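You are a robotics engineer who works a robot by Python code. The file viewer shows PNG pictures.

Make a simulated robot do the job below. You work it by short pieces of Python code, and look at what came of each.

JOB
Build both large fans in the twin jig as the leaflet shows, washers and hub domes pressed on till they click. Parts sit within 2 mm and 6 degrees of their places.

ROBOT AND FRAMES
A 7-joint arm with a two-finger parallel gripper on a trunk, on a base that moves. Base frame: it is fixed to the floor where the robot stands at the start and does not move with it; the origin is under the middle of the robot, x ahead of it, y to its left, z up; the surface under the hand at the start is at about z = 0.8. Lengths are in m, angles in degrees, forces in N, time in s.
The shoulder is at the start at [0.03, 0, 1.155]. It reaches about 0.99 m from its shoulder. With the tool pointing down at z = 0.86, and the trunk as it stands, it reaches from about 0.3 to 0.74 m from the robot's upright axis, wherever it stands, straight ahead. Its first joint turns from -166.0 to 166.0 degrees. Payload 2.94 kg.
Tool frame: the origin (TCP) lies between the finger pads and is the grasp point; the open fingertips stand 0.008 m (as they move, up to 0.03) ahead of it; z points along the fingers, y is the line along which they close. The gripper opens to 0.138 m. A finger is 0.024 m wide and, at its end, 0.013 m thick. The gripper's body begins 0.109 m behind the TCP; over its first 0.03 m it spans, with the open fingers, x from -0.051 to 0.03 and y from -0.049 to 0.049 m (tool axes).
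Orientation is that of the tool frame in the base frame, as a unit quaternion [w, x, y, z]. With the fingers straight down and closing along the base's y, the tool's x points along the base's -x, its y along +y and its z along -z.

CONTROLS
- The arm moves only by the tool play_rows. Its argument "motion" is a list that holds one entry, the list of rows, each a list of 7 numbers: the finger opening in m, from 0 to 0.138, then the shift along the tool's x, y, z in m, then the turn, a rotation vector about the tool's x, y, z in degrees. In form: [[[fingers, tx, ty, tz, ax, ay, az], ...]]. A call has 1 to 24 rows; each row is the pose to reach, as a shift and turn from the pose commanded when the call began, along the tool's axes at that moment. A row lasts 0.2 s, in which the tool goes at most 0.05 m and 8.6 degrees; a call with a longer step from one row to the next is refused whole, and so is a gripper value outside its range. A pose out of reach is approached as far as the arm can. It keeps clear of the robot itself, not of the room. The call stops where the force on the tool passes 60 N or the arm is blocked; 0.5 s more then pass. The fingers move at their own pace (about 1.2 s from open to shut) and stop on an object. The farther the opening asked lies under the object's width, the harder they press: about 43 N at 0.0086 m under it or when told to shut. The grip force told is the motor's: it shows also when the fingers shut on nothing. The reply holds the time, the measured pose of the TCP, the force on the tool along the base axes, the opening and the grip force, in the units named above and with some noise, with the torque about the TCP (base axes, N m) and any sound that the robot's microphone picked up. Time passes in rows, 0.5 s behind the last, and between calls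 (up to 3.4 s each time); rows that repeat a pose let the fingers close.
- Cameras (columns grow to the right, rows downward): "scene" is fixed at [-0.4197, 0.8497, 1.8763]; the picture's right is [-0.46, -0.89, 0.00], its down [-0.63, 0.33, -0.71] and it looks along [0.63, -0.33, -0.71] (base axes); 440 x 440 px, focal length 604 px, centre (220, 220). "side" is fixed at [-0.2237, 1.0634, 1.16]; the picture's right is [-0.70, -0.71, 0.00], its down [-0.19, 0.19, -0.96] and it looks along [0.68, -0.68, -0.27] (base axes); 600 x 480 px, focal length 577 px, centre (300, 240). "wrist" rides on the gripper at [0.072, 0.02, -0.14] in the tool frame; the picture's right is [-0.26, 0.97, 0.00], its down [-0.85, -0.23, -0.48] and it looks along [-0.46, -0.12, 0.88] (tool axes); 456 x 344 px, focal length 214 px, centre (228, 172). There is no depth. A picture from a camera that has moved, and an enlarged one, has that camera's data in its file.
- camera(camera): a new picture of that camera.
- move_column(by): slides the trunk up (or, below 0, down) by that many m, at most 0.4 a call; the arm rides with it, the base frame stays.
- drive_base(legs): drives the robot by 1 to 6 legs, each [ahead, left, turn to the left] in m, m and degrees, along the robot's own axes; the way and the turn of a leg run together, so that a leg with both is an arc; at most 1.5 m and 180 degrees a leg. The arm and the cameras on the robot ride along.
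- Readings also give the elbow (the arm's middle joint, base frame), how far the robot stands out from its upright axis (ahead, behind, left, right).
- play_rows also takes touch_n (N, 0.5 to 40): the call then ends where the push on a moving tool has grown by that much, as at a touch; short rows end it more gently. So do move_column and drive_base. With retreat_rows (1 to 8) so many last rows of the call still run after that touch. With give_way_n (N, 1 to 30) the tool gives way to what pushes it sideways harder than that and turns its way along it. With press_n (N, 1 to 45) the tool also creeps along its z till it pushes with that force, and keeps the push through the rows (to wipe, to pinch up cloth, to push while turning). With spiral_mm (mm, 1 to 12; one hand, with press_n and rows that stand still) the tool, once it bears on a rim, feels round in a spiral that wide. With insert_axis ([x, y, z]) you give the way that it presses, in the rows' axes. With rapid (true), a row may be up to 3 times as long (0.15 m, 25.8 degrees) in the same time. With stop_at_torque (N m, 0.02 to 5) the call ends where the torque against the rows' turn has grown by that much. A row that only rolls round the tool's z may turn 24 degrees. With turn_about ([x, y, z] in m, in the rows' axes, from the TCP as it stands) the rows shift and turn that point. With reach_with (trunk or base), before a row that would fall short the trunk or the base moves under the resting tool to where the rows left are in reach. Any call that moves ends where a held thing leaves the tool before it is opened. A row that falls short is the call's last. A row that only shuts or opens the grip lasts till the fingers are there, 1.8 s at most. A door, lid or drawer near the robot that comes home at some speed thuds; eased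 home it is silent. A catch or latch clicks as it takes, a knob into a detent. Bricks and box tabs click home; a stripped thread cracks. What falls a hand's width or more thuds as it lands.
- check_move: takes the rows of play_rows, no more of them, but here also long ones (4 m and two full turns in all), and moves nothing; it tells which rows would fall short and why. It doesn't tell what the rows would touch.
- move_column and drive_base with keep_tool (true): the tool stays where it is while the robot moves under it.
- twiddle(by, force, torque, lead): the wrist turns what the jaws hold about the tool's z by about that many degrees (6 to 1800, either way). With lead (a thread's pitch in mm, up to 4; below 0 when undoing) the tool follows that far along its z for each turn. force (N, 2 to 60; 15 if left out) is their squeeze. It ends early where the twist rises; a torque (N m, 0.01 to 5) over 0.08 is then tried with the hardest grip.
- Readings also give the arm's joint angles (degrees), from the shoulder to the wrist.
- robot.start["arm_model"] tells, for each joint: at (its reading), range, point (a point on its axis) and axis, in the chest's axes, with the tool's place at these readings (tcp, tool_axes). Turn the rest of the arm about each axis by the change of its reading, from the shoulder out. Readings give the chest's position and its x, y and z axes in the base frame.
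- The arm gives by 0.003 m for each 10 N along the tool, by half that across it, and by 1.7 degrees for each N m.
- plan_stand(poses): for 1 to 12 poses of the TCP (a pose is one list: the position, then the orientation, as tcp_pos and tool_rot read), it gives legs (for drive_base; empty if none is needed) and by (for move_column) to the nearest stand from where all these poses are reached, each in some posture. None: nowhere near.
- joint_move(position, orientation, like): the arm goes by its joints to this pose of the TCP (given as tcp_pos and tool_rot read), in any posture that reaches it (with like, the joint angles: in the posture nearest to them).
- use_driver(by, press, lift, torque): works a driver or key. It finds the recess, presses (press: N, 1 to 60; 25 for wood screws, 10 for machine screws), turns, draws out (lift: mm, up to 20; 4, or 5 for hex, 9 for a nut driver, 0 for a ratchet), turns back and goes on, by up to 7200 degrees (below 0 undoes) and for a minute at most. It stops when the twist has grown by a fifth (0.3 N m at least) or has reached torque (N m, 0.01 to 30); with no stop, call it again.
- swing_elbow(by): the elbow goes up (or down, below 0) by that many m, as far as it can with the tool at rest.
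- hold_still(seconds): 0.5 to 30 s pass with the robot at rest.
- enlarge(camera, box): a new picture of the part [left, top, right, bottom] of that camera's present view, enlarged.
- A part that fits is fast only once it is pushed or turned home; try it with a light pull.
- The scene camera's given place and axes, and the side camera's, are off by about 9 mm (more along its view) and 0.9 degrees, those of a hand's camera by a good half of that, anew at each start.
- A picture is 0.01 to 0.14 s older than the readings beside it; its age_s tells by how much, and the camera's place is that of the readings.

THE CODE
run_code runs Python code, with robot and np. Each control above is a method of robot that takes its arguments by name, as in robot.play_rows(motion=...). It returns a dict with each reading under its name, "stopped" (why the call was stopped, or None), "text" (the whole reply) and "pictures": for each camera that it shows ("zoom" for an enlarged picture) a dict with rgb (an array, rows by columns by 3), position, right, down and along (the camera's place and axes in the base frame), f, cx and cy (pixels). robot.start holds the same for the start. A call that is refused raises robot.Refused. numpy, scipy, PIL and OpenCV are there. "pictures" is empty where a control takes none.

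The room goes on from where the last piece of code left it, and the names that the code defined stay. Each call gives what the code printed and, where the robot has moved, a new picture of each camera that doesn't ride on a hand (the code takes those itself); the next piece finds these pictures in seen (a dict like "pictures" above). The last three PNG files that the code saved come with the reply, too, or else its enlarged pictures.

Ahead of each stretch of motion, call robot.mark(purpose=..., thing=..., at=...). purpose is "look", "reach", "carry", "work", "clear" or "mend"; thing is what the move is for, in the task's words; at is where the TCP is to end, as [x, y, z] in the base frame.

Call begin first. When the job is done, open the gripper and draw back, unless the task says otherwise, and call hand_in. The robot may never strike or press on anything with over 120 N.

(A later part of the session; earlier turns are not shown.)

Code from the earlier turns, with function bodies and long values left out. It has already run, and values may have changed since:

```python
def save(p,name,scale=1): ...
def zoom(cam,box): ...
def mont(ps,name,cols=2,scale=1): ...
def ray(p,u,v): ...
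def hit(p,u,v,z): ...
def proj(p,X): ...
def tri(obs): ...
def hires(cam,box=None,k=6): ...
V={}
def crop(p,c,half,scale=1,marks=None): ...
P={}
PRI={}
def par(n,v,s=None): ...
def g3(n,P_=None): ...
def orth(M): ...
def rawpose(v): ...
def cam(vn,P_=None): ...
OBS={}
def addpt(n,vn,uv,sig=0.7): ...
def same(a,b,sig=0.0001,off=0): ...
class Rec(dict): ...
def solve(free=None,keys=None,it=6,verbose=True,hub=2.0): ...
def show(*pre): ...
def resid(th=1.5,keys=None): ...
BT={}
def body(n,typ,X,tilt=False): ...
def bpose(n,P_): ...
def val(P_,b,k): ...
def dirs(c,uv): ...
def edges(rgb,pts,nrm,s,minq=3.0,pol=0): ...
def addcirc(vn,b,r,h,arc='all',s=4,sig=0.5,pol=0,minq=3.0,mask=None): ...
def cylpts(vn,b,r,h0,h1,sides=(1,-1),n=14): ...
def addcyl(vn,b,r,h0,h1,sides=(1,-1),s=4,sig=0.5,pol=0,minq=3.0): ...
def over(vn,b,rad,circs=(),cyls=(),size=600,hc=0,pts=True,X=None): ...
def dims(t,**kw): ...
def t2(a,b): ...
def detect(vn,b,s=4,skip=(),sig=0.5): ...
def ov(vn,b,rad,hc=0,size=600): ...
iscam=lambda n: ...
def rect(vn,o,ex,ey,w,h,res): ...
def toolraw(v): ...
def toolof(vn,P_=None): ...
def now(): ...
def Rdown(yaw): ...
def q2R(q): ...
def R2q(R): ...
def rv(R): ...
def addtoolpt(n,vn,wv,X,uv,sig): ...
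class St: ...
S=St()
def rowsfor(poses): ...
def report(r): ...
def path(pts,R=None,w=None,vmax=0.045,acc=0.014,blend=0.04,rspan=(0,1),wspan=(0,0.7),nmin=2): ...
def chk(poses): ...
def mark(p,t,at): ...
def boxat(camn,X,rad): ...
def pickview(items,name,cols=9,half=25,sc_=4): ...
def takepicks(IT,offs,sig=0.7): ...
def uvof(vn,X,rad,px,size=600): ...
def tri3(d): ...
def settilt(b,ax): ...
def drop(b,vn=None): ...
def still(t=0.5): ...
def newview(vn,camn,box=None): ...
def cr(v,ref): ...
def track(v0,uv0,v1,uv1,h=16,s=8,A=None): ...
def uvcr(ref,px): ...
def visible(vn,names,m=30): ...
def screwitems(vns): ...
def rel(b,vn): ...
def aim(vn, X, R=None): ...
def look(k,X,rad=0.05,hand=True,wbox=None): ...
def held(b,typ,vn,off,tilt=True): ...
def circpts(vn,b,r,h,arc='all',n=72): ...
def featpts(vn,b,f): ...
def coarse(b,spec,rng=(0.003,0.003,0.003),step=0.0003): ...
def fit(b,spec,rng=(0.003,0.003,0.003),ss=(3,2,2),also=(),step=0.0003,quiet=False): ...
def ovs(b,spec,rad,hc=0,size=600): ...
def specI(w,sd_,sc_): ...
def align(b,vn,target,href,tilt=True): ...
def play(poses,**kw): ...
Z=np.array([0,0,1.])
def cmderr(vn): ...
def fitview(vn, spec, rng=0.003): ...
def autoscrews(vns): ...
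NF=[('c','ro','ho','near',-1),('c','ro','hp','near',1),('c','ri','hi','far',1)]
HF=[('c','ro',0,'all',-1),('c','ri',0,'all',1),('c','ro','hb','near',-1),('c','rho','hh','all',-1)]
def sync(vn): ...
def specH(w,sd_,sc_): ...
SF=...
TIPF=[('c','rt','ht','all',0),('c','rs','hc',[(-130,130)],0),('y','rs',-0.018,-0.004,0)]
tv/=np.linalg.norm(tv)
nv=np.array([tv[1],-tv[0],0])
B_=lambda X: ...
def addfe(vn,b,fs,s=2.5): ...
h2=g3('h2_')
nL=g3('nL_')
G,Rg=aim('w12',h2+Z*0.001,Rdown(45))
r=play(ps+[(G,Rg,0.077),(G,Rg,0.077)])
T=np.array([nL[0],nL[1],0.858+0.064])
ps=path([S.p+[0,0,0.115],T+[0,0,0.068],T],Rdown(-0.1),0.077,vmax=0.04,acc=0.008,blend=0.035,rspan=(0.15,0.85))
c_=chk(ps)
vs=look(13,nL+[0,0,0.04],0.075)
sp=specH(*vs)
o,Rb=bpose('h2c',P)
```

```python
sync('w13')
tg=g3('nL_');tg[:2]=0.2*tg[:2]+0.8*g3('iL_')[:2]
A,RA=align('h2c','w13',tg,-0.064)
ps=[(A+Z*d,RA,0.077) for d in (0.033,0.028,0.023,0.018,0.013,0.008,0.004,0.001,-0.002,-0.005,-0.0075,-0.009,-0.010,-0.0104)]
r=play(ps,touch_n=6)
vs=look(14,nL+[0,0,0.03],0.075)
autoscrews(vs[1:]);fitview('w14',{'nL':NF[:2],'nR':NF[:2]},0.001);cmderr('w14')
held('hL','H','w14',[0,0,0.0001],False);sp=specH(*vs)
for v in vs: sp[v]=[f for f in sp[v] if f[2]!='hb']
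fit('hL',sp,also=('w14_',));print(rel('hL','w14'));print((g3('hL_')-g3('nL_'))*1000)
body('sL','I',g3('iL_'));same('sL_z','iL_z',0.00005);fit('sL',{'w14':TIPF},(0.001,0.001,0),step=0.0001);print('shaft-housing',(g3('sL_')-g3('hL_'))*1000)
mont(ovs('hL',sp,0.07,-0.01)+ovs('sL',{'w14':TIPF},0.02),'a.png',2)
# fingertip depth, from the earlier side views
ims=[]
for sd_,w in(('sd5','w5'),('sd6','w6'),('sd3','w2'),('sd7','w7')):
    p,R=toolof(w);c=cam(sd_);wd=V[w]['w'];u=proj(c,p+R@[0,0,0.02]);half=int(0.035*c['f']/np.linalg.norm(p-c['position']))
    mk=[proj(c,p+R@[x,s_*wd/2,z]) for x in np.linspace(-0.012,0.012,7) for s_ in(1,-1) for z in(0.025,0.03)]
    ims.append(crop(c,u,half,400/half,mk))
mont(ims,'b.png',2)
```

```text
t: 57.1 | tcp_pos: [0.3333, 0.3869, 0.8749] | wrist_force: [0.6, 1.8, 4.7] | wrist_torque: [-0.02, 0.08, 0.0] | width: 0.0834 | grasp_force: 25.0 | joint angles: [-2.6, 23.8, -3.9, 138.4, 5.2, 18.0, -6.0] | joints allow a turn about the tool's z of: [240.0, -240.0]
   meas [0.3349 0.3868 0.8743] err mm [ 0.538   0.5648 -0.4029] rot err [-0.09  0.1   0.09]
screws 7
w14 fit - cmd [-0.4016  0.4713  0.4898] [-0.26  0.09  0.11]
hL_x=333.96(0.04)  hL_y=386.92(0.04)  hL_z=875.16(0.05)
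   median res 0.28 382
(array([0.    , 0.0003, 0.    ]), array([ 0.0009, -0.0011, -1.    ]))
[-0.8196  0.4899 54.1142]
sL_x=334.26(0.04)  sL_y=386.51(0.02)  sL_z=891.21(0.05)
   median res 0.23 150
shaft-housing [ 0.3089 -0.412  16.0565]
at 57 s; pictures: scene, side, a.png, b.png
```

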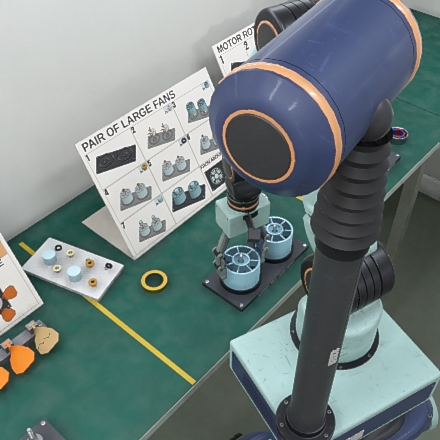

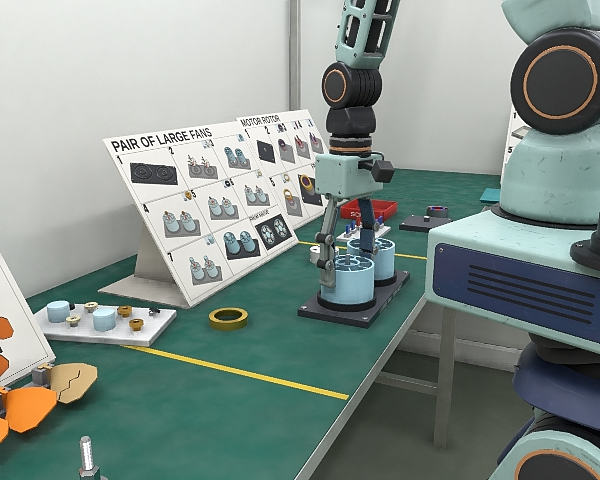

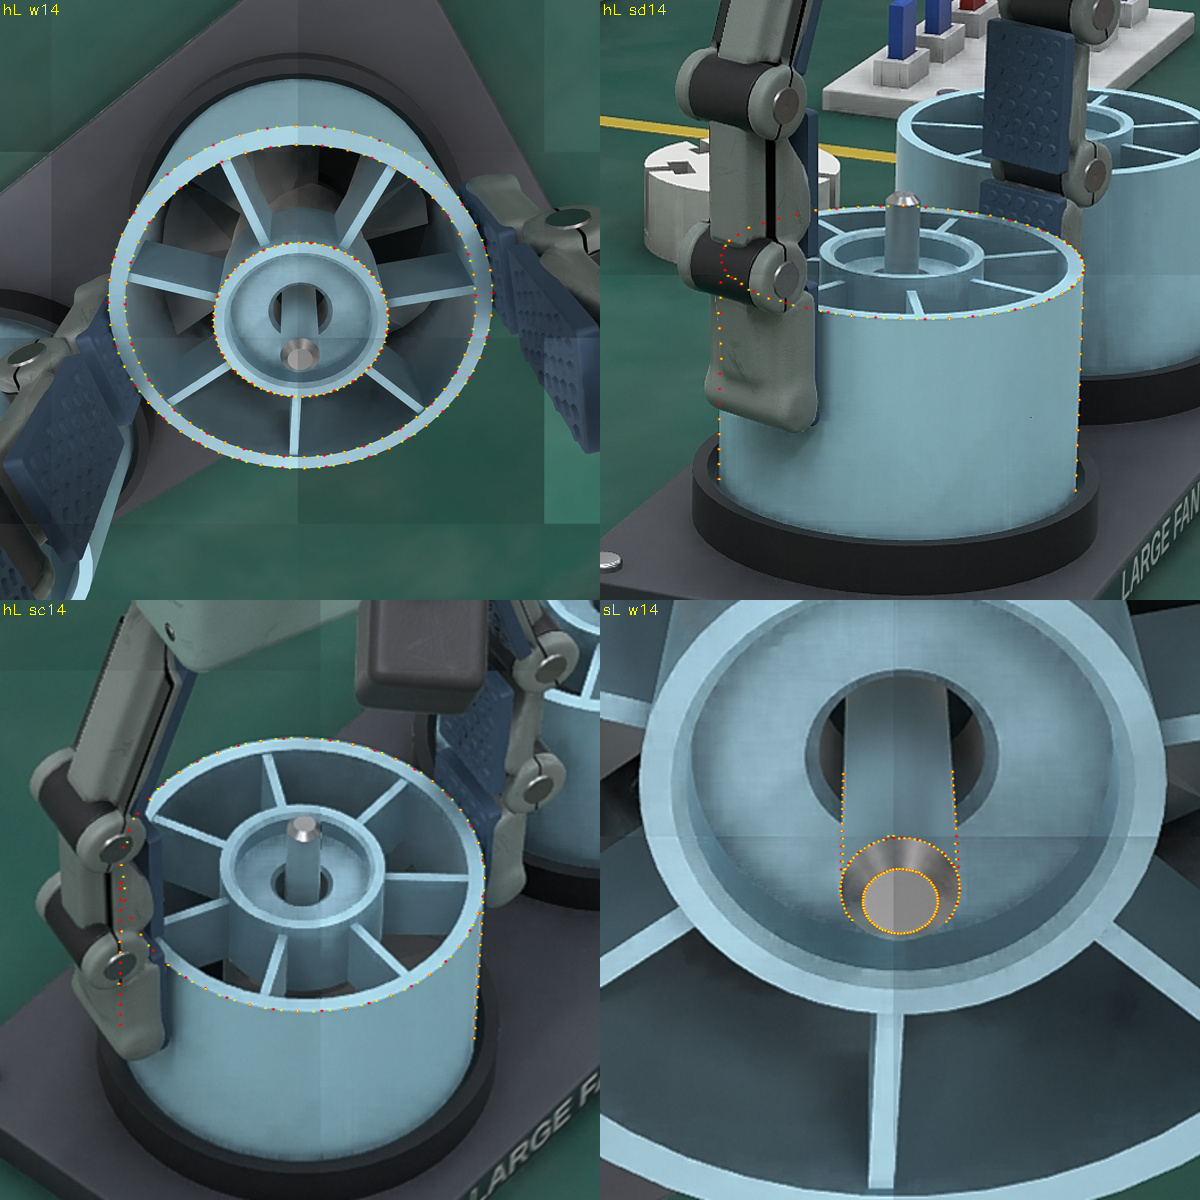

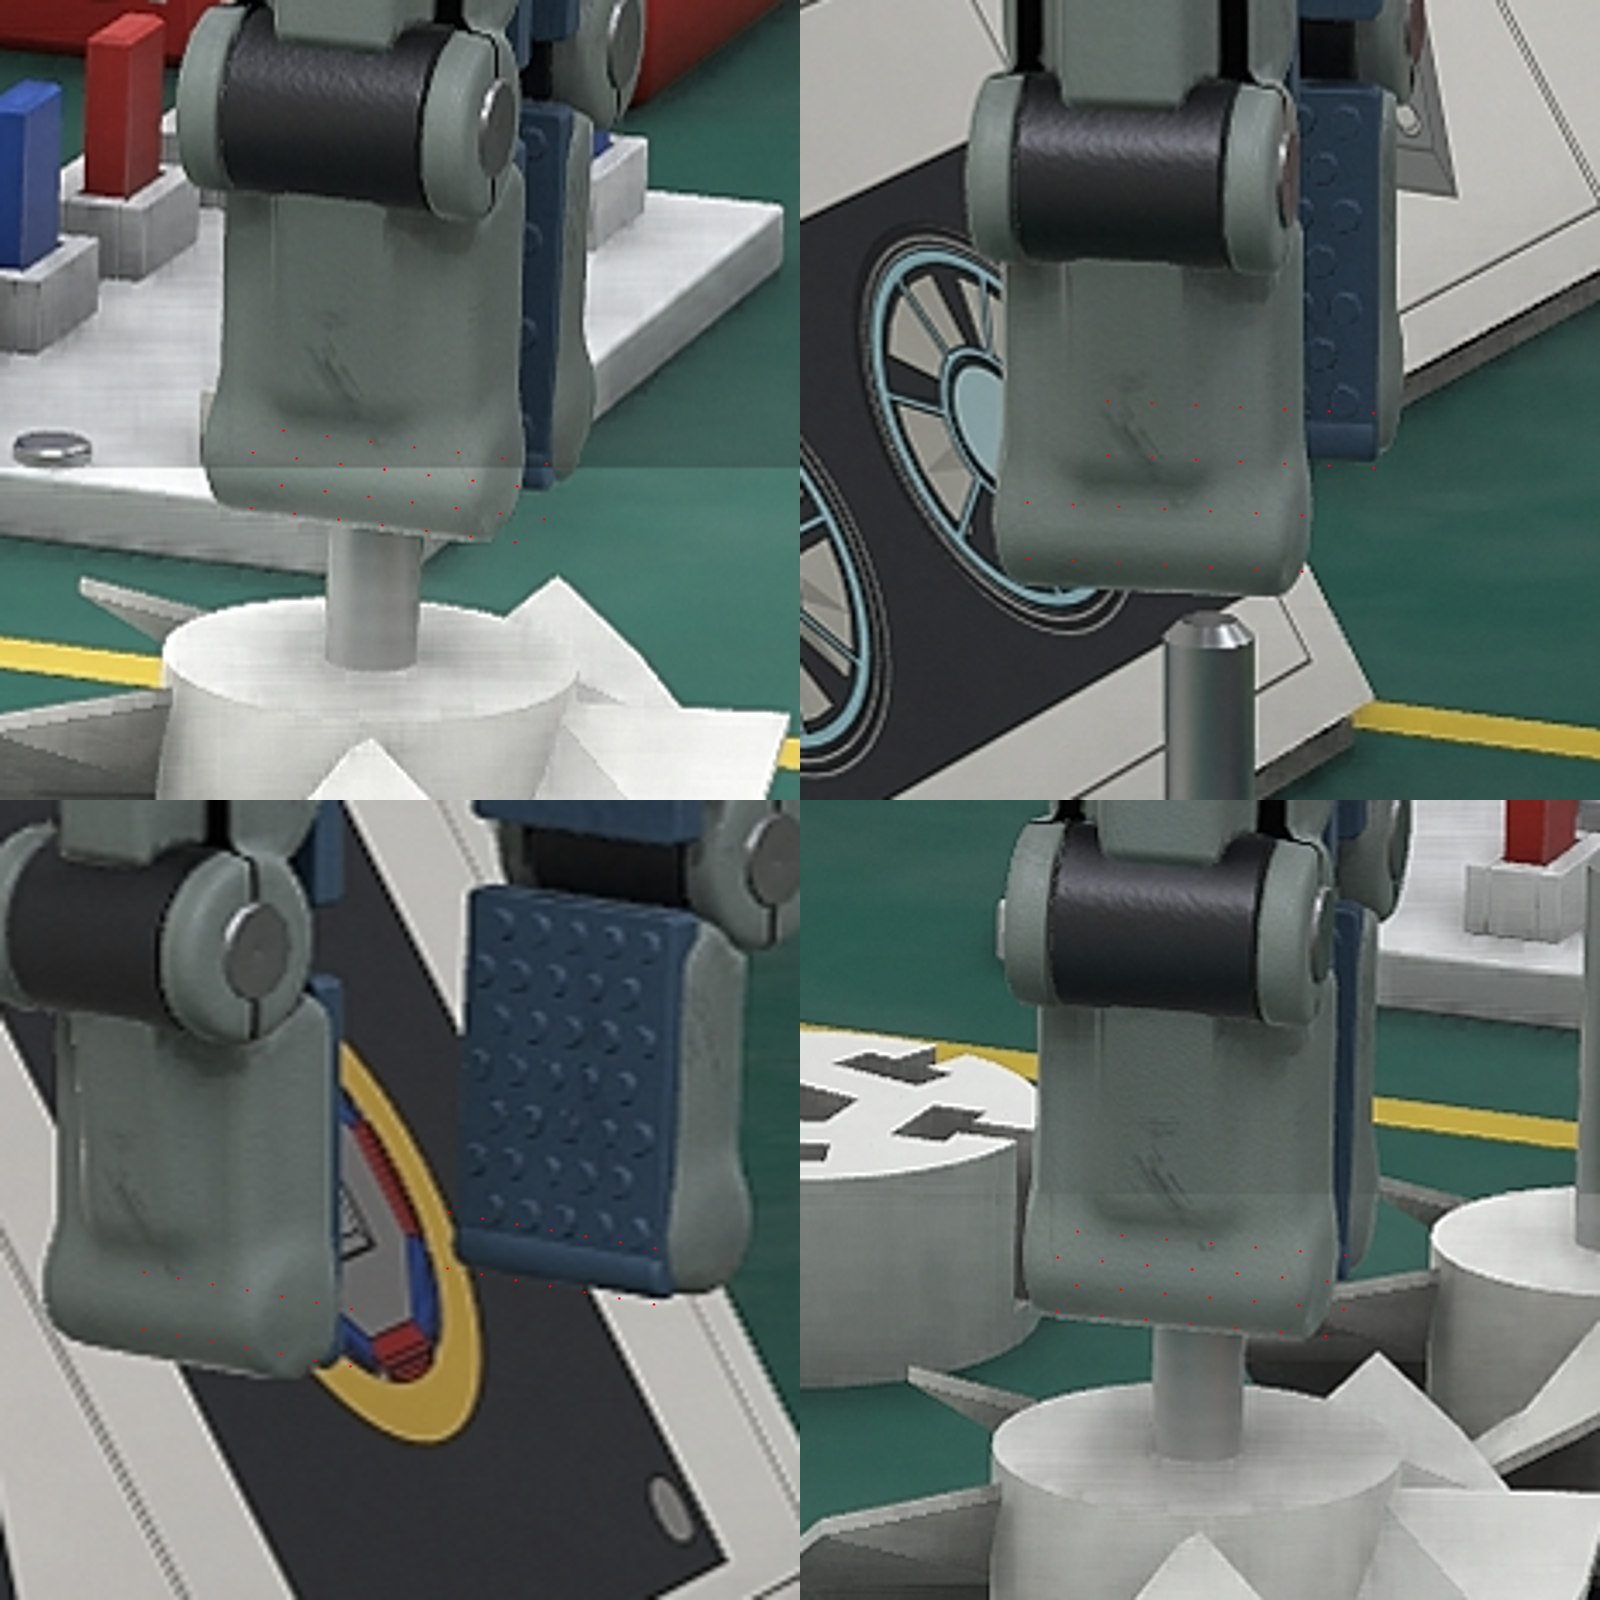

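```python
def tipz(w): return 0.0294-(0.0656-np.sqrt(0.0656**2-((w-0.04)/2)**2))
def boxpts(x0,x1,y0,y1,z0,z1,d=0.004):
    g=np.stack(np.meshgrid(*[np.linspace(a,b,max(2,int(abs(b-a)/d)+1)) for a,b in((x0,x1),(y0,y1),(z0,z1))],indexing='ij'),-1)
    m=np.ones(g.shape[:3],bool);m[1:-1,1:-1,1:-1]=False;return g[m]
def handpts(w):
    t=tipz(w);H={}
    H['finger']=np.concatenate([boxpts(-.012,.012,s*w/2,s*(w/2+.013),t-0.03,t,0.002) for s in(1,-1)])
    H['knuckle']=np.concatenate([boxpts(-.016,.016,s*w/2,s*(w/2+.024),t-0.085,t-0.025) for s in(1,-1)]+[boxpts(-.012,.012,s*0.015,s*max(0.045,w/2+.02),-0.11,t-0.085) for s in(1,-1)])
    H['body']=np.concatenate([boxpts(-.032,.032,-.05,.05,-.178,-.109),boxpts(-.053,-.03,-.035,.035,-.165,-.109)])
    H['cam']=boxpts(.03,.112,-.003,.05,-.195,-.135)
    a=np.linspace(0,2*np.pi,24)
    H['wrist']=np.concatenate([np.c_[r*np.cos(a),r*np.sin(a),np.full(24,z)] for r,z in[(.036,-.18),(.04,-.2),(.04,-.22),(.06,-.24),(.065,-.27),(.06,-.3)]])
    return H
def quaddist(X,o,e1,l1,e2,l2):
    d=X-o;q=o+np.clip(d@e1,0,l1)[:,None]*e1+np.clip(d@e2,0,l2)[:,None]*e2;return np.linalg.norm(X-q,axis=1).min()
upv=g3('l1TL_')-g3('l1BL_');upv/=np.linalg.norm(upv)
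X,e=t2((129,910),(168,1074));L0=X
def cyldist(X,c,r,ztop): return np.hypot(np.maximum(np.linalg.norm(X[:,:2]-c[:2],axis=1)-r,0),np.maximum(X[:,2]-ztop,0)).min()
TRAY={b:None for b in('b1','b2','r1','r2','a1','a2','d1','d2')}
def clear(p,R,w,skip=()):
    out={}
    for k,q in handpts(w).items():
        X=p+q@R.T
        out['L1 '+k]=quaddist(X,g3('l1BL_'),-tv,0.42,upv,0.3);out['L0 '+k]=quaddist(X,L0,tv,0.42,upv,0.3);out['wall '+k]=0.9497-(X@nv).max()
        if k in('finger','knuckle'):
            for b in TRAY:
                if b not in skip: out[b+' '+k]=cyldist(X,g3(b+'_'),P[BT[b]+'.ro'],P[b+'_z']+(0.004 if b=='r1' else 0))
    return [(k,round(float(v)*1000,1)) for k,v in sorted(out.items(),key=lambda kv:kv[1])[:4]]
for b in TRAY:
    if b=='r1': continue
    d=2*P[BT[b]+'.ro'];skip=[k for k in TRAY if 'brad'.index(k[0])<'brad'.index(b[0])]+[b]
    for yaw in(-30,-15,0,15,30,45,60):
        dep=0.014 if b[0]=='d' else 0.004
        print(b,yaw,clear(g3(b+'_')+Z*(tipz(d)-dep),Rdown(yaw),d+0.012,skip))
```

```text
b1 -30 [('d1 finger', 2.7), ('d1 knuckle', 9.9), ('r1 finger', 32.8), ('b2 finger', 33.2)]
b1 -15 [('d1 finger', 6.6), ('d1 knuckle', 9.9), ('r1 finger', 25.9), ('r1 knuckle', 28.7)]
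b1 0 [('d1 finger', 13.5), ('d1 knuckle', 13.7), ('r1 finger', 21.3), ('r1 knuckle', 23.5)]
b1 15 [('d1 knuckle', 18.1), ('d1 finger', 19.2), ('r1 finger', 20.7), ('r1 knuckle', 22.8)]
b1 30 [('b2 finger', 21.5), ('d1 knuckle', 22.4), ('r1 finger', 22.8), ('d1 finger', 23.9)]
b1 45 [('b2 finger', 17.0), ('d1 knuckle', 20.2), ('r1 finger', 21.3), ('b2 knuckle', 21.4)]
b1 60 [('d1 knuckle', 16.2), ('b2 finger', 16.5), ('d1 finger', 16.8), ('r1 finger', 20.7)]
b2 -30 [('d1 finger', 6.1), ('r1 finger', 6.9), ('d1 knuckle', 10.1), ('a2 finger', 19.2)]
b2 -15 [('d1 finger', 0.0), ('r1 finger', 5.0), ('d1 knuckle', 9.9), ('r1 knuckle', 20.8)]
b2 0 [('d1 finger', 0.0), ('r1 finger', 6.1), ('d1 knuckle', 9.9), ('r1 knuckle', 20.8)]
b2 15 [('d1 finger', 0.0), ('d1 knuckle', 9.9), ('r1 finger', 12.3), ('r1 knuckle', 22.5)]
b2 30 [('d1 finger', 0.0), ('d1 knuckle', 9.9), ('r1 finger', 18.9), ('b1 finger', 21.5)]
b2 45 [('d1 finger', 0.0), ('d1 knuckle', 9.9), ('b1 finger', 17.0), ('b1 knuckle', 21.4)]
b2 60 [('d1 finger', 1.3), ('d1 knuckle', 9.9), ('b1 finger', 16.5), ('b1 knuckle', 21.0)]
r2 -30 [('a2 finger', 3.0), ('d2 knuckle', 8.1), ('d2 finger', 11.9), ('a2 knuckle', 13.1)]
r2 -15 [('d2 knuckle', 4.0), ('d2 finger', 7.6), ('a2 finger', 9.0), ('a2 knuckle', 14.0)]
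r2 0 [('d2 finger', 1.4), ('d2 knuckle', 1.5), ('a2 finger', 15.1), ('a2 knuckle', 17.2)]
r2 15 [('d2 finger', 0.0), ('d2 knuckle', 1.5), ('a2 finger', 19.3), ('a2 knuckle', 20.2)]
r2 30 [('d2 finger', 0.0), ('d2 knuckle', 1.5), ('a2 finger', 21.8), ('a2 knuckle', 22.4)]
r2 45 [('d2 finger', 0.0), ('d2 knuckle', 1.5), ('a2 finger', 17.5), ('a2 knuckle', 18.8)]
r2 60 [('d2 finger', 0.0), ('d2 knuckle', 1.5), ('a2 finger', 12.7), ('a2 knuckle', 15.7)]
a1 -30 [('d1 finger', 0.3), ('d2 finger', 4.0), ('d2 knuckle', 8.8), ('d1 knuckle', 8.9)]
a1 -15 [('d1 finger', 2.7), ('d1 knuckle', 8.9), ('d2 finger', 9.0), ('d2 knuckle', 10.1)]
a1 0 [('d1 finger', 9.1), ('d1 knuckle', 10.3), ('a2 finger', 13.1), ('d2 knuckle', 13.4)]
a1 15 [('a2 finger', 11.1), ('d2 knuckle', 13.0), ('d2 finger', 13.2), ('d1 knuckle', 14.5)]
a1 30 [('d2 finger', 8.6), ('d2 knuckle', 9.9), ('a2 finger', 13.1), ('d1 knuckle', 18.4)]
a1 45 [('d2 finger', 3.4), ('d2 knuckle', 8.8), ('a2 finger', 12.8), ('d1 knuckle', 19.1)]
a1 60 [('d2 finger', 0.0), ('d2 knuckle', 8.8), ('a2 finger', 11.0), ('d1 knuckle', 15.1)]
a2 -30 [('d2 finger', 0.8), ('d2 knuckle', 8.8), ('a1 finger', 25.8), ('a1 knuckle', 29.8)]
a2 -15 [('d2 finger', 2.9), ('d2 knuckle', 8.8), ('a1 finger', 19.0), ('a1 knuckle', 25.1)]
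a2 0 [('d2 finger', 2.4), ('d2 knuckle', 8.8), ('a1 finger', 13.1), ('a1 knuckle', 21.0)]
a2 15 [('d2 finger', 0.8), ('d2 knuckle', 8.8), ('a1 finger', 11.1), ('a1 knuckle', 20.3)]
a2 30 [('d2 finger', 4.4), ('d2 knuckle', 8.8), ('a1 finger', 13.1), ('a1 knuckle', 20.5)]
a2 45 [('d2 finger', 11.3), ('d2 knuckle', 11.4), ('a1 finger', 12.8), ('d1 knuckle', 15.5)]
a2 60 [('a1 finger', 11.0), ('d1 knuckle', 13.6), ('d2 knuckle', 15.7), ('d2 finger', 17.0)]
d1 -30 [('d2 knuckle', 25.9), ('d2 finger', 33.5), ('L0 knuckle', 49.2), ('L0 finger', 59.3)]
d1 -15 [('d2 knuckle', 34.9), ('d2 finger', 39.6), ('L0 knuckle', 45.3), ('L0 finger', 55.5)]
d1 0 [('d2 knuckle', 45.3), ('L0 knuckle', 47.0), ('d2 finger', 48.0), ('L0 finger', 54.7)]
d1 15 [('L0 knuckle', 46.9), ('d2 knuckle', 51.9), ('d2 finger', 54.7), ('L0 finger', 56.6)]
d1 30 [('L0 knuckle', 45.3), ('d2 knuckle', 53.3), ('L0 finger', 54.7), ('d2 finger', 56.1)]
d1 45 [('d2 knuckle', 47.2), ('L0 knuckle', 49.4), ('d2 finger', 49.9), ('L0 finger', 55.5)]
d1 60 [('d2 knuckle', 37.4), ('d2 finger', 41.4), ('L0 knuckle', 57.7), ('L0 finger', 59.7)]
d2 -30 [('L0 cam', 19.9), ('d1 knuckle', 25.9), ('L0 body', 27.9), ('d1 finger', 33.5)]
d2 -15 [('L0 body', 25.6), ('L0 cam', 30.6), ('d1 knuckle', 34.9), ('d1 finger', 39.6)]
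d2 0 [('L0 body', 31.5), ('L0 knuckle', 38.2), ('L0 cam', 40.0), ('d1 knuckle', 45.4)]
d2 15 [('L0 body', 34.9), ('L0 knuckle', 38.7), ('d1 knuckle', 51.9), ('L0 cam', 52.6)]
d2 30 [('L0 body', 29.8), ('L0 knuckle', 38.2), ('d1 knuckle', 53.3), ('L0 wrist', 55.5)]
d2 45 [('L0 body', 25.7), ('L0 knuckle', 38.7), ('d1 knuckle', 47.2), ('d1 finger', 49.9)]
d2 60 [('L0 body', 23.7), ('d1 knuckle', 37.4), ('L0 knuckle', 39.9), ('d1 finger', 41.4)]
at 57 s; pictures: none, as the robot has not moved
```

```python
def then(pre,*a,**k):
    sv=S.p.copy(),S.R.copy(),S.w;S.p,S.R,S.w=np.array(pre[-1][0]),pre[-1][1],pre[-1][2]
    try: out=pre+path(*a,**k)
    finally: S.p,S.R,S.w=sv
    return out
def pathclear(ps,skip=()):
    cs=[(clear(p,R,max(w,0.017),skip)[0],i) for i,(p,R,w) in enumerate(ps)];return sorted(cs,key=lambda c:c[0][1])[:3]
sync('w14');S.p[2]-=0.001
mark('clear','housing in the left nest',S.p+[0,0,0.07])
q=S.p+[0.00035,-0.00045,0.0008]
play([(q,S.R,0.077),(q,S.R,0.104)])
b1=g3('b1_');G=b1+Z*(tipz(0.02)-0.0035)
mark('reach','brass bush for the right fan',G)
ps=path([S.p+Z*0.085,G+Z*0.08,G+Z*0.014],Rdown(28),0.032,acc=0.009,vmax=0.04,blend=0.035,rspan=(0.15,0.85),wspan=(0.2,0.7));print(len(ps),pathclear(ps,['b1']));c_=chk(ps);print(c_);assert 'every row' in c_
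play(ps+[ps[-1]])
vs=look(15,b1,0.05);autoscrews(vs[1:]);fitview('w15',{'d1':SF['D'][:2],'b1':SF['B']},0.002);cmderr('w15');print(rel('b1','w15'))
def nestlook(k):
    Xs=[g3('nL_')+Z*0.05,g3('nR_')+Z*0.05]
    newview('sd%dn'%k,'side',boxat('side',Xs,0.05));newview('sc%dn'%k,'scene',boxat('scene',Xs,0.05));return 'sd%dn'%k,'sc%dn'%k
ns=nestlook(15)
save(V['w15'],'a.png',0.5)
mont(ovs('b1',{v:SF['B'] for v in vs},0.035)+[ov(ns[0],'hL',0.06),ov(ns[0],'hR',0.06),ov(ns[1],'hL',0.06)],'b.png',3)
```

```text
t: 57.8 | tcp_pos: [0.333, 0.3865, 0.8748] | wrist_force: [-0.1, -0.1, -1.0] | wrist_torque: [-0.01, 0.0, -0.01] | width: 0.1043 | grasp_force: 0.1 | joint angles: [-2.5, 23.8, -3.8, 138.4, 5.2, 18.0, -6.0] | joints allow a turn about the tool's z of: [240.0, -230.0]
   meas [0.3347 0.3865 0.8743] err mm [ 0.3528  0.2688 -0.7166] rot err [-0.08  0.12  0.07]
16 [(('d1 finger', 23.2), 15), (('d1 finger', 23.5), 14), (('d1 finger', 28.8), 13)]
every row is in reach
t: 61.3 | tcp_pos: [0.4747, 0.6832, 0.8624] | wrist_force: [0.9, 0.5, 1.5] | wrist_torque: [0.0, 0.01, -0.02] | width: 0.0319 | grasp_force: 0.1 | joint angles: [-29.2, 46.9, 4.8, 92.1, -5.6, 41.2, 8.7] | joints allow a turn about the tool's z of: [210.0, -220.0]
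   meas [0.4745 0.6831 0.8622] err mm [-0.5128 -0.4602 -1.12  ] rot err [-0.13 -0.15 -0.23]
screws 7
w15 fit - cmd [ 0.4313 -0.5042 -0.8797] [-0.17 -0.14 -0.11]
(array([0.0002, 0.0008, 0.0383]), array([-0.0008, -0.0038, -1.    ]))
at 61 s; pictures: scene, side, a.png, b.png
```

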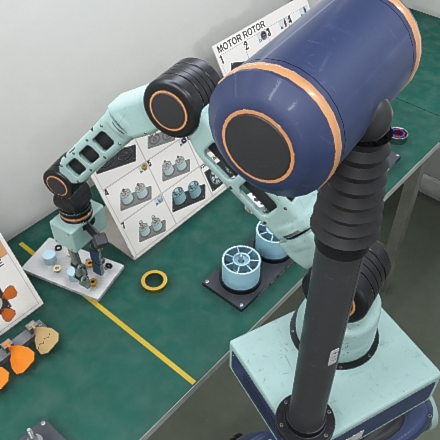

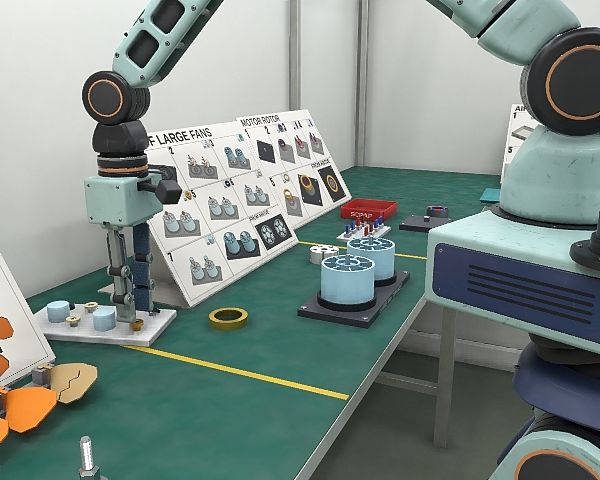

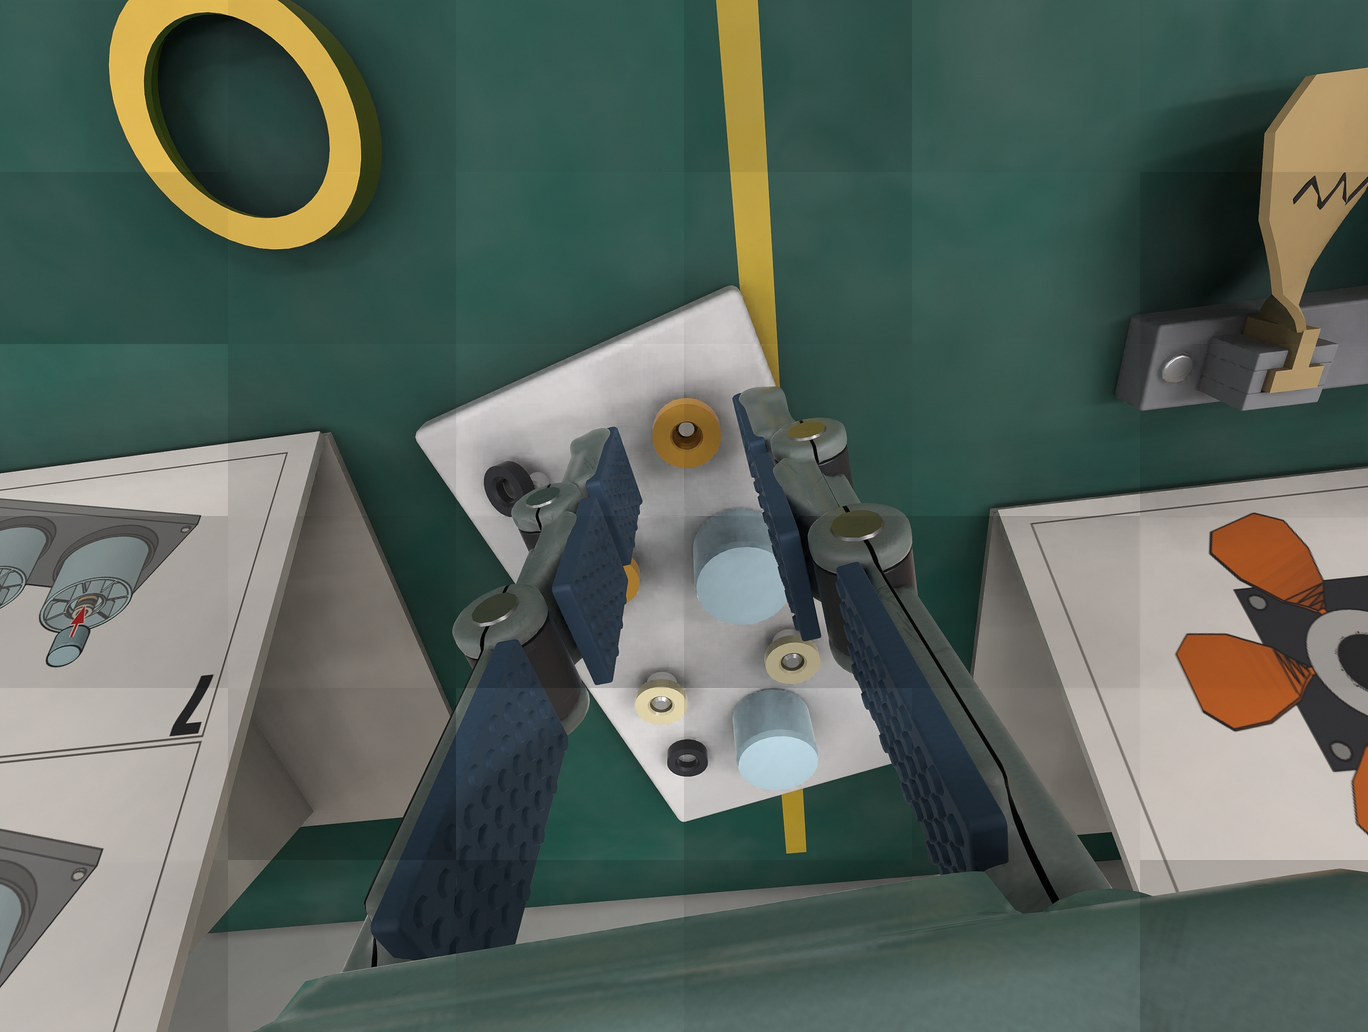

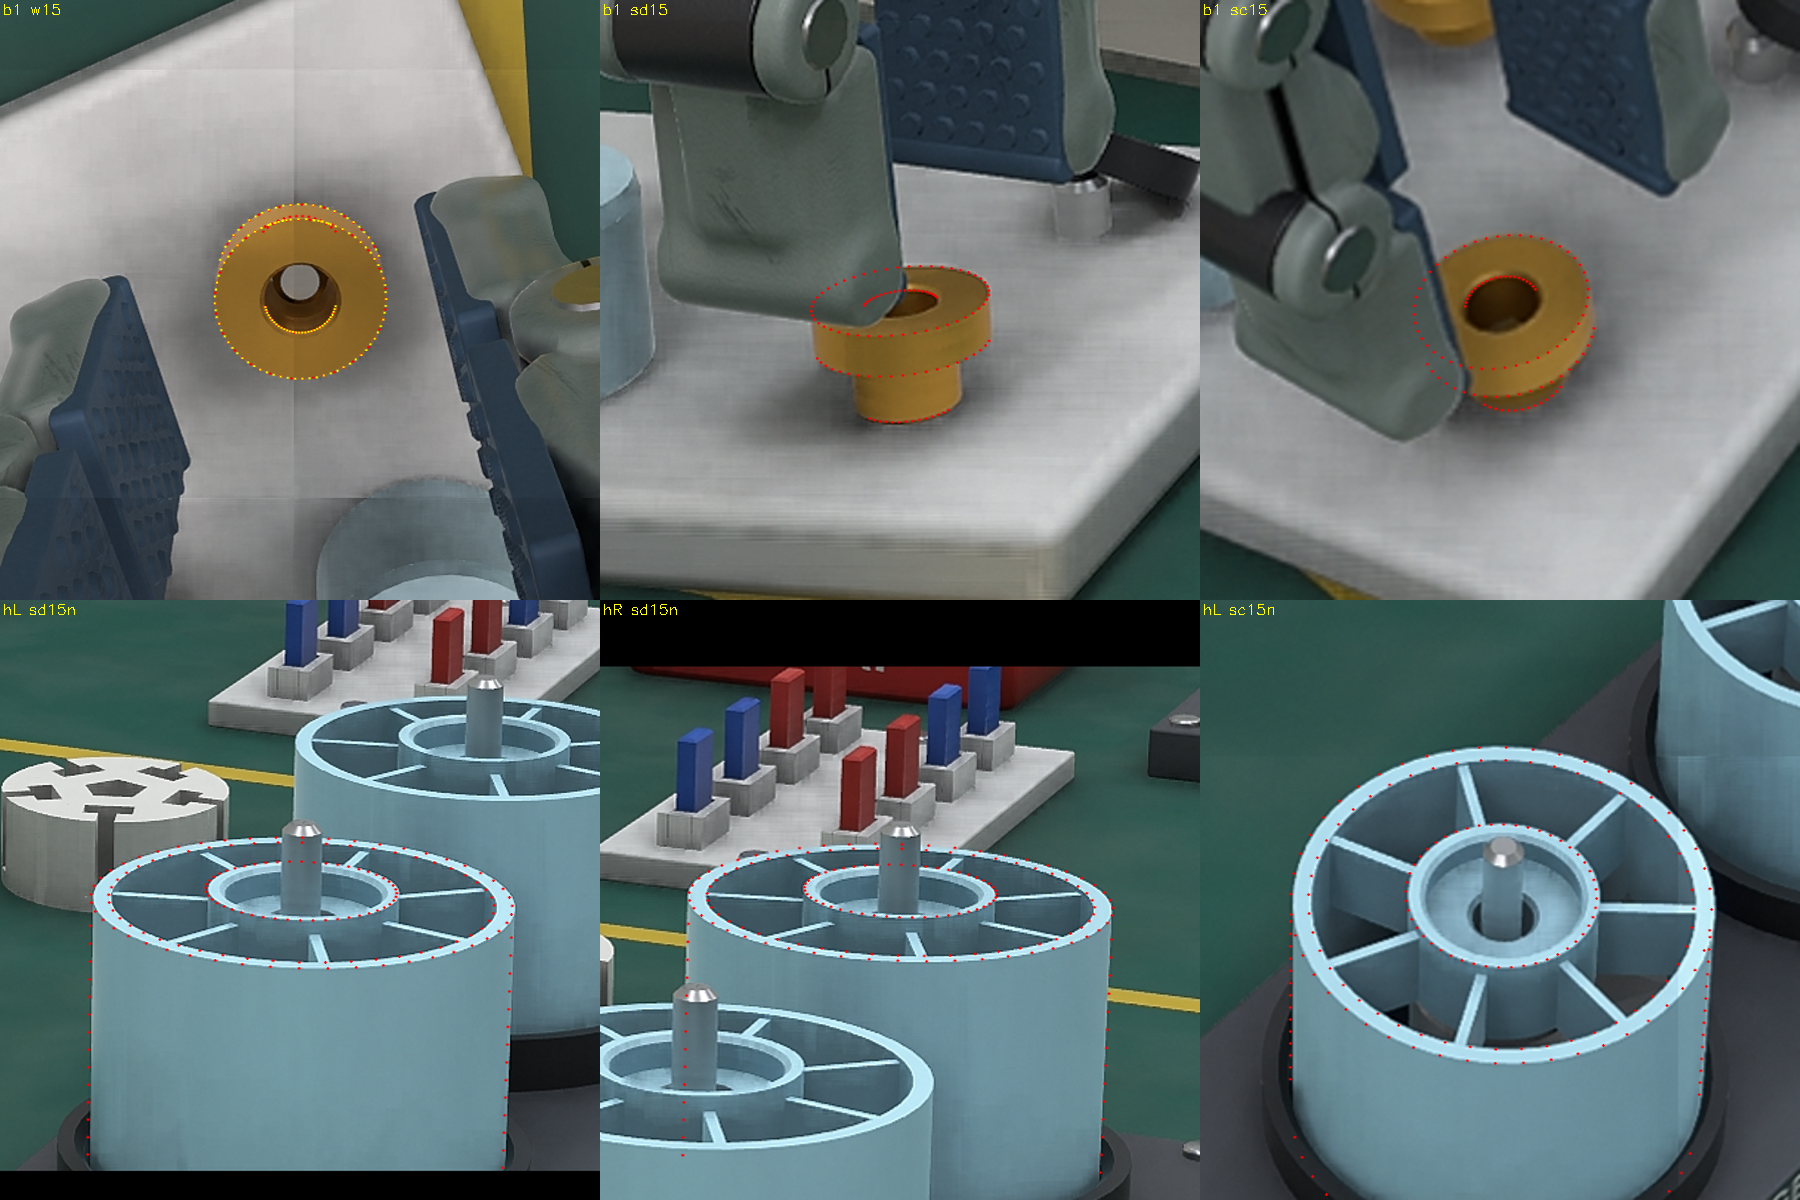

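```python
SF['B']=SF['B'][:3];SF['D']=SF['D'][:2]
def trayfit(vn,first,others):
    drop(first,vn);fitview(vn,{b:SF[BT[b]] for b in [first]+others},0.002);cmderr(vn);print(rel(first,vn));resid(1.0,[k for k in OBS if k[-1]==vn])
trayfit('w15','b1',['d1','a1','a2','r2','d2']);sync('w15')
HT=[('c','ro',0,'all',0),('c','ri',0,'all',1),('c','rho','hh','all',-1)]
for b in('hL','hR'):
    drop(b);same(b+'_z','iR_z',0.00005,-0.016);fit(b,{v:HT for v in (ns if b=='hL' else ns[:1])},(0.001,0.001,0),step=0.0001)
fit('hR',{'w14':HT,'w13':HT},None)
print('shaft-housing',(g3('sL_')-g3('hL_'))*1000,(g3('sR_')-g3('hR_'))*1000)
YC=np.array([0,0.0003,0])
def grasp(b,vn,yaw,dep,wopen,wgrip):
    d=2*P[BT[b]+'.ro'];R=Rdown(yaw)
    G,Rg=aim(vn,g3(b+'_')+Z*(tipz(d)-dep)-R@YC,R);dz=S.p[2]-G[2]
    ps=[(G+Z*dz*f,Rg,wopen) for f in(0.8,0.4,0.1,0)]
    r=play(ps+[(G,Rg,wopen),(G,Rg,wgrip),(G,Rg,wgrip)])
    assert d-0.004<r['width']<d+0.002 and r['grasp_force']>8
def carry(T,yaw,w,lift=0.10,skip=()):
    p0=S.p.copy();pre=[(p0+Z*d,S.R,w) for d in(0.002,0.008)]
    ps=then(pre,[p0+Z*lift,T+Z*0.035,T],Rdown(yaw),w,vmax=0.04,acc=0.009,blend=0.035,rspan=(0.15,0.85))
    a=ps[-2][0]*0.3+ps[-1][0]*0.7;ps=ps[:-1]+[(a,ps[-1][1],w),ps[-1],ps[-1]]
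    print(len(ps),pathclear(ps[3:],skip));c_=chk(ps);assert 'every row' in c_,c_
    return play(ps)
grasp('b1','w15',28,0.0035,0.032,0.014)
TRAY.pop('b1')
sR=g3('sR_');off=tipz(0.02)-0.0035
mark('carry','brass bush onto the right shaft',[sR[0],sR[1],0.882+off])
carry(sR+Z*(0.004+0.013+off),-22,0.014)
vs=look(16,sR,0.055);autoscrews(vs[1:]);fitview('w16',{'hR':HT,'hL':HT},0.002);cmderr('w16')
held('b1c','B','w16',[0,0.0003,off])
def specB(w,sd_,sc_): return {w:[('c','ro',0,[(-70,70),(130,230)],0),('c','ro','hf',[(-60,60)],0),('c','ri','hi','far',1)],sd_:[('c','ro',0,[(-30,80)],0),('c','ro','hf',[(-60,70)],0),('c','rs','hb','near',0),('y','rs',-0.012,-0.009,0)],sc_:[('c','ro',0,[(-60,70),(140,220)],0),('c','ro','hf',[(-60,70)],0),('c','ri','hi','far',1)]}
sp=specB(*vs);fit('b1c',sp,(0.002,0.002,0.002),step=0.0002);print(rel('b1c','w16'))
o,Rb=bpose('b1c',P);print('foot - shaft',(o-Rb[:,2]*0.013-g3('sR_'))*1000)
mont(ovs('b1c',sp,0.03,-0.008),'a.png',3);save(V['w16'],'b.png',0.5)
```

```text
w15 fit - cmd [ 0.4478 -0.4951 -0.9057] [-0.16 -0.14 -0.11]
(array([0.0002, 0.0008, 0.0382]), array([-0.0008, -0.0037, -1.    ]))
hL_x=333.72(0.06)  hL_y=386.41(0.06)  hL_z=875.12(0.04)
   median res 0.23 425
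hR_x=376.23(0.14)  hR_y=273.57(0.17)  hR_z=875.15(0.05)
   median res 0.16 208
hR_x=376.37(0.03)  hR_y=273.31(0.04)  hR_z=875.09(0.03)
   median res 0.31 469
shaft-housing [ 0.5494  0.0969 16.0938] [-0.0941  0.1266 16.0628]
t: 63.3 | tcp_pos: [0.4756, 0.6829, 0.8513] | wrist_force: [-0.9, 0.3, 0.1] | mean force: [-0.02, 0.12, -0.08] | wrist_torque: [0.03, 0.0, 0.02] | width: 0.0199 | grasp_force: 21.2 | joint angles: [-28.8, 48.4, 5.0, 91.7, -5.4, 40.3, 8.4] | joints allow a turn about the tool's z of: [210.0, -220.0]
   meas [0.4747 0.6826 0.8487] err mm [-0.5126 -0.7126 -0.5503] rot err [-0.09  0.18 -0.27]
22 [(('d1 finger', 24.7), 0), (('d1 finger', 40.0), 1), (('d1 finger', 67.8), 2)]
t: 67.8 | tcp_pos: [0.3754, 0.2734, 0.935] | wrist_force: [1.4, 0.6, 0.1] | wrist_torque: [0.03, -0.02, -0.02] | width: 0.0199 | grasp_force: 21.3 | joint angles: [7.7, 20.4, -11.9, 126.6, 7.4, 33.7, -3.1] | joints allow a turn about the tool's z of: [230.0, -230.0]
   meas [0.3762 0.2731 0.9342] err mm [-0.0823 -0.3411  0.928 ] rot err [-0.06  0.04 -0.04]
screws 1
w16 fit - cmd [-1.262   0.0001  1.5612] [-0.09  0.11  0.03]
b1c_x=375.23(0.03)  b1c_y=273.63(0.03)  b1c_z=909.87(0.05)  b1c_tx=-10.34(5.09)  b1c_ty=-3.60(4.33)
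   median res 0.31 281
(array([-0.0002,  0.0003,  0.025 ]), array([ 0.0084,  0.0061, -0.9999]))
foot - shaft [-1.0037  0.0568  5.7223]
at 68 s; pictures: scene, side, a.png, b.png
```

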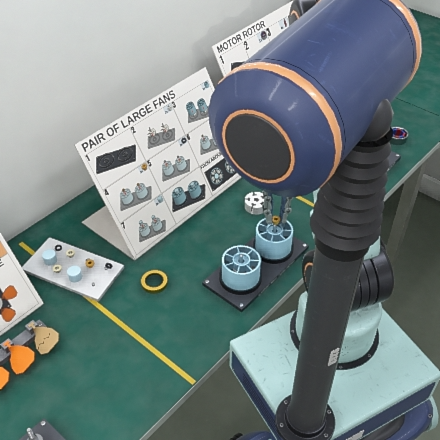

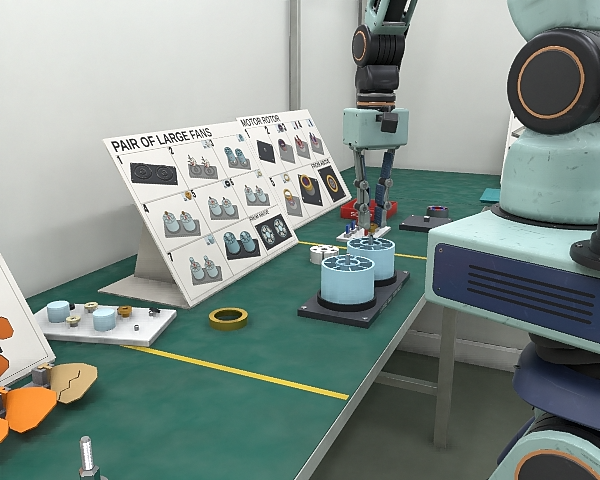

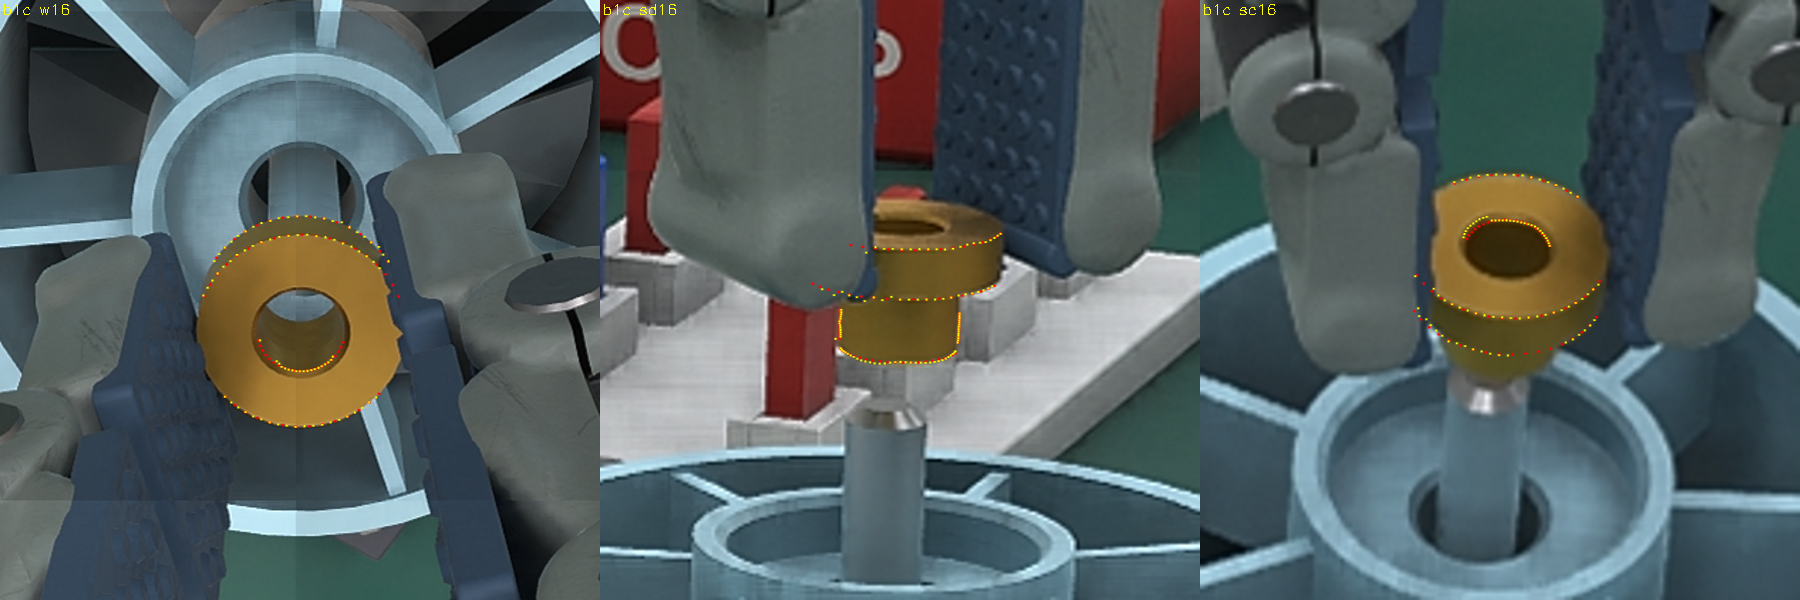

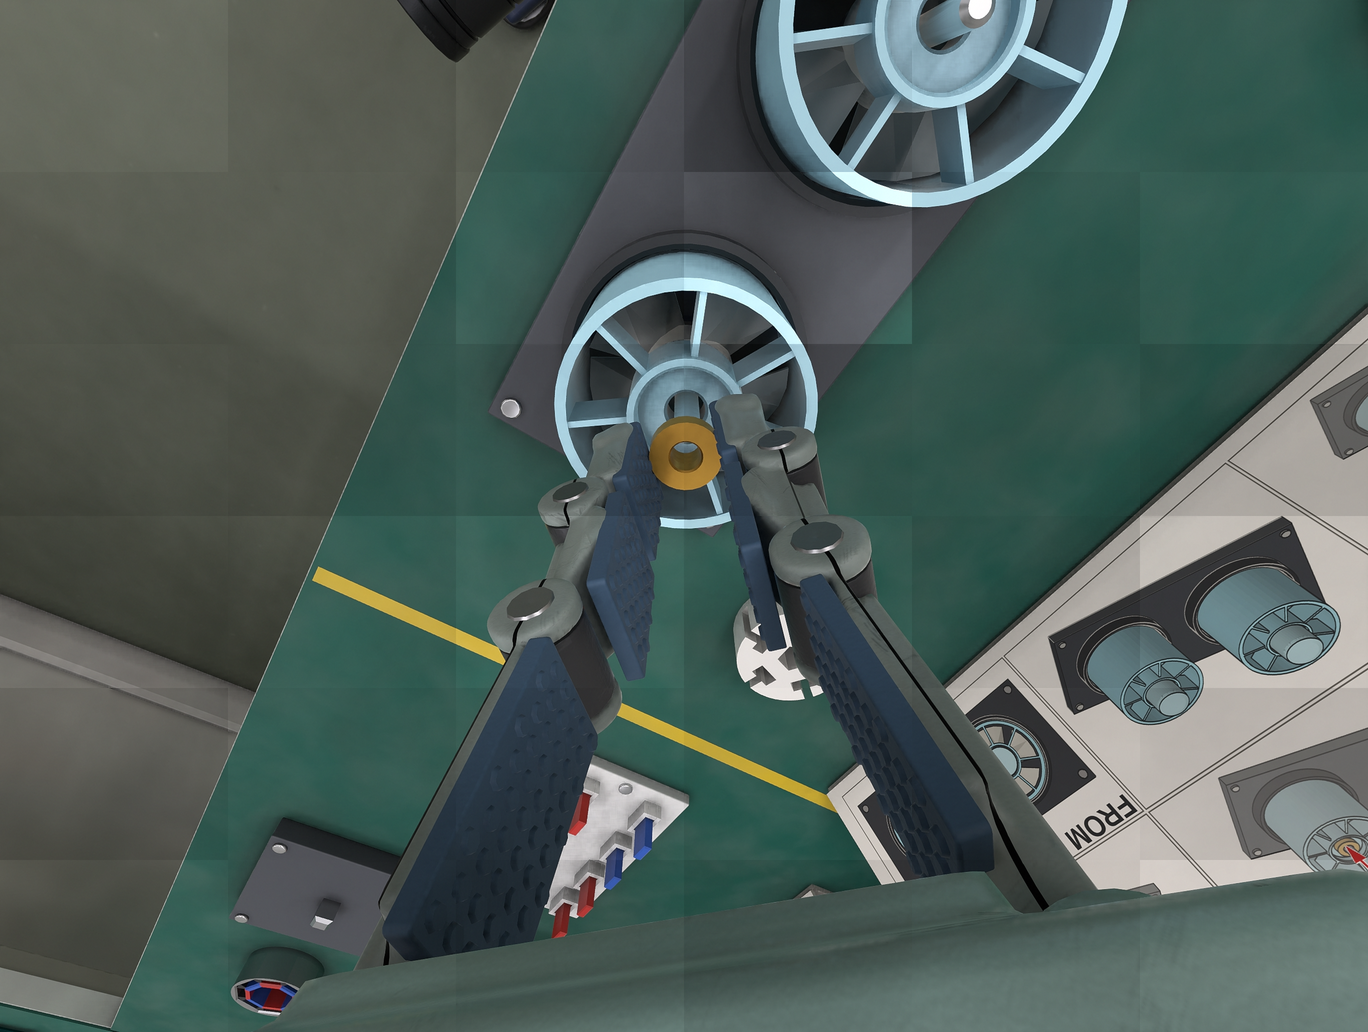

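```python
def thread(b,vn,s,L,ztop,w,tilt=False,touch=4):
    # b: held part, L: its length, ztop: where its top face is to end
    sync(vn);tip=g3(s+'_');A,RA=align(b,vn,tip,-L,tilt);h=S.p[2]-A[2];end=ztop-(tip[2]+L)
    ds=[max(0.002,h-0.002),0.001,-0.001,-0.003]+list(np.arange(-0.007,end+0.0035,-0.004))+[end+0.002,end+0.0007,end]
    return play([(A+Z*d,RA,w) for d in ds],touch_n=touch)
thread('b1c','w16','sR',0.013,0.8817,0.014)
vs=look(17,sR,0.055,hand=False);fitview('w17',{'hR':HT,'hL':HT},0.002);cmderr('w17')
held('b1d','B','w17',rel('b1c','w16')[0]);sp=specB(*vs);sp[vs[1]]=sp[vs[1]][:2];fit('b1d',sp,(0.001,0.001,0.002),step=0.0002);print(rel('b1d','w17'));print((g3('b1d_')-g3('hR_'))*1000)
mont(ovs('b1d',sp,0.03,-0.003),'a.png',3)
```

```text
t: 70.1 | tcp_pos: [0.3771, 0.2734, 0.9079] | wrist_force: [0.1, -1.0, 0.0] | wrist_torque: [0.0, 0.0, 0.01] | width: 0.0199 | grasp_force: 21.4 | joint angles: [8.8, 24.5, -10.7, 126.9, 8.9, 29.4, -4.4] | joints allow a turn about the tool's z of: [230.0, -230.0]
   meas [0.3767 0.2741 0.9065] err mm [ 0.717   0.7548 -0.1954] rot err [0.03 0.1  0.07]
w17 fit - cmd [0.1202 0.0649 0.3821] [-0.07  0.08  0.03]
b1d_x=376.30(0.04)  b1d_y=273.66(0.03)  b1d_z=882.20(0.07)  b1d_tx=-6.04(6.93)  b1d_ty=-12.73(6.13)
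   median res 0.42 209
(array([-0.0001,  0.0003,  0.0249]), array([ 0.0148, -0.0008, -0.9999]))
[-0.0728  0.3466  7.112 ]
at 70 s; pictures: scene, side, a.png
```

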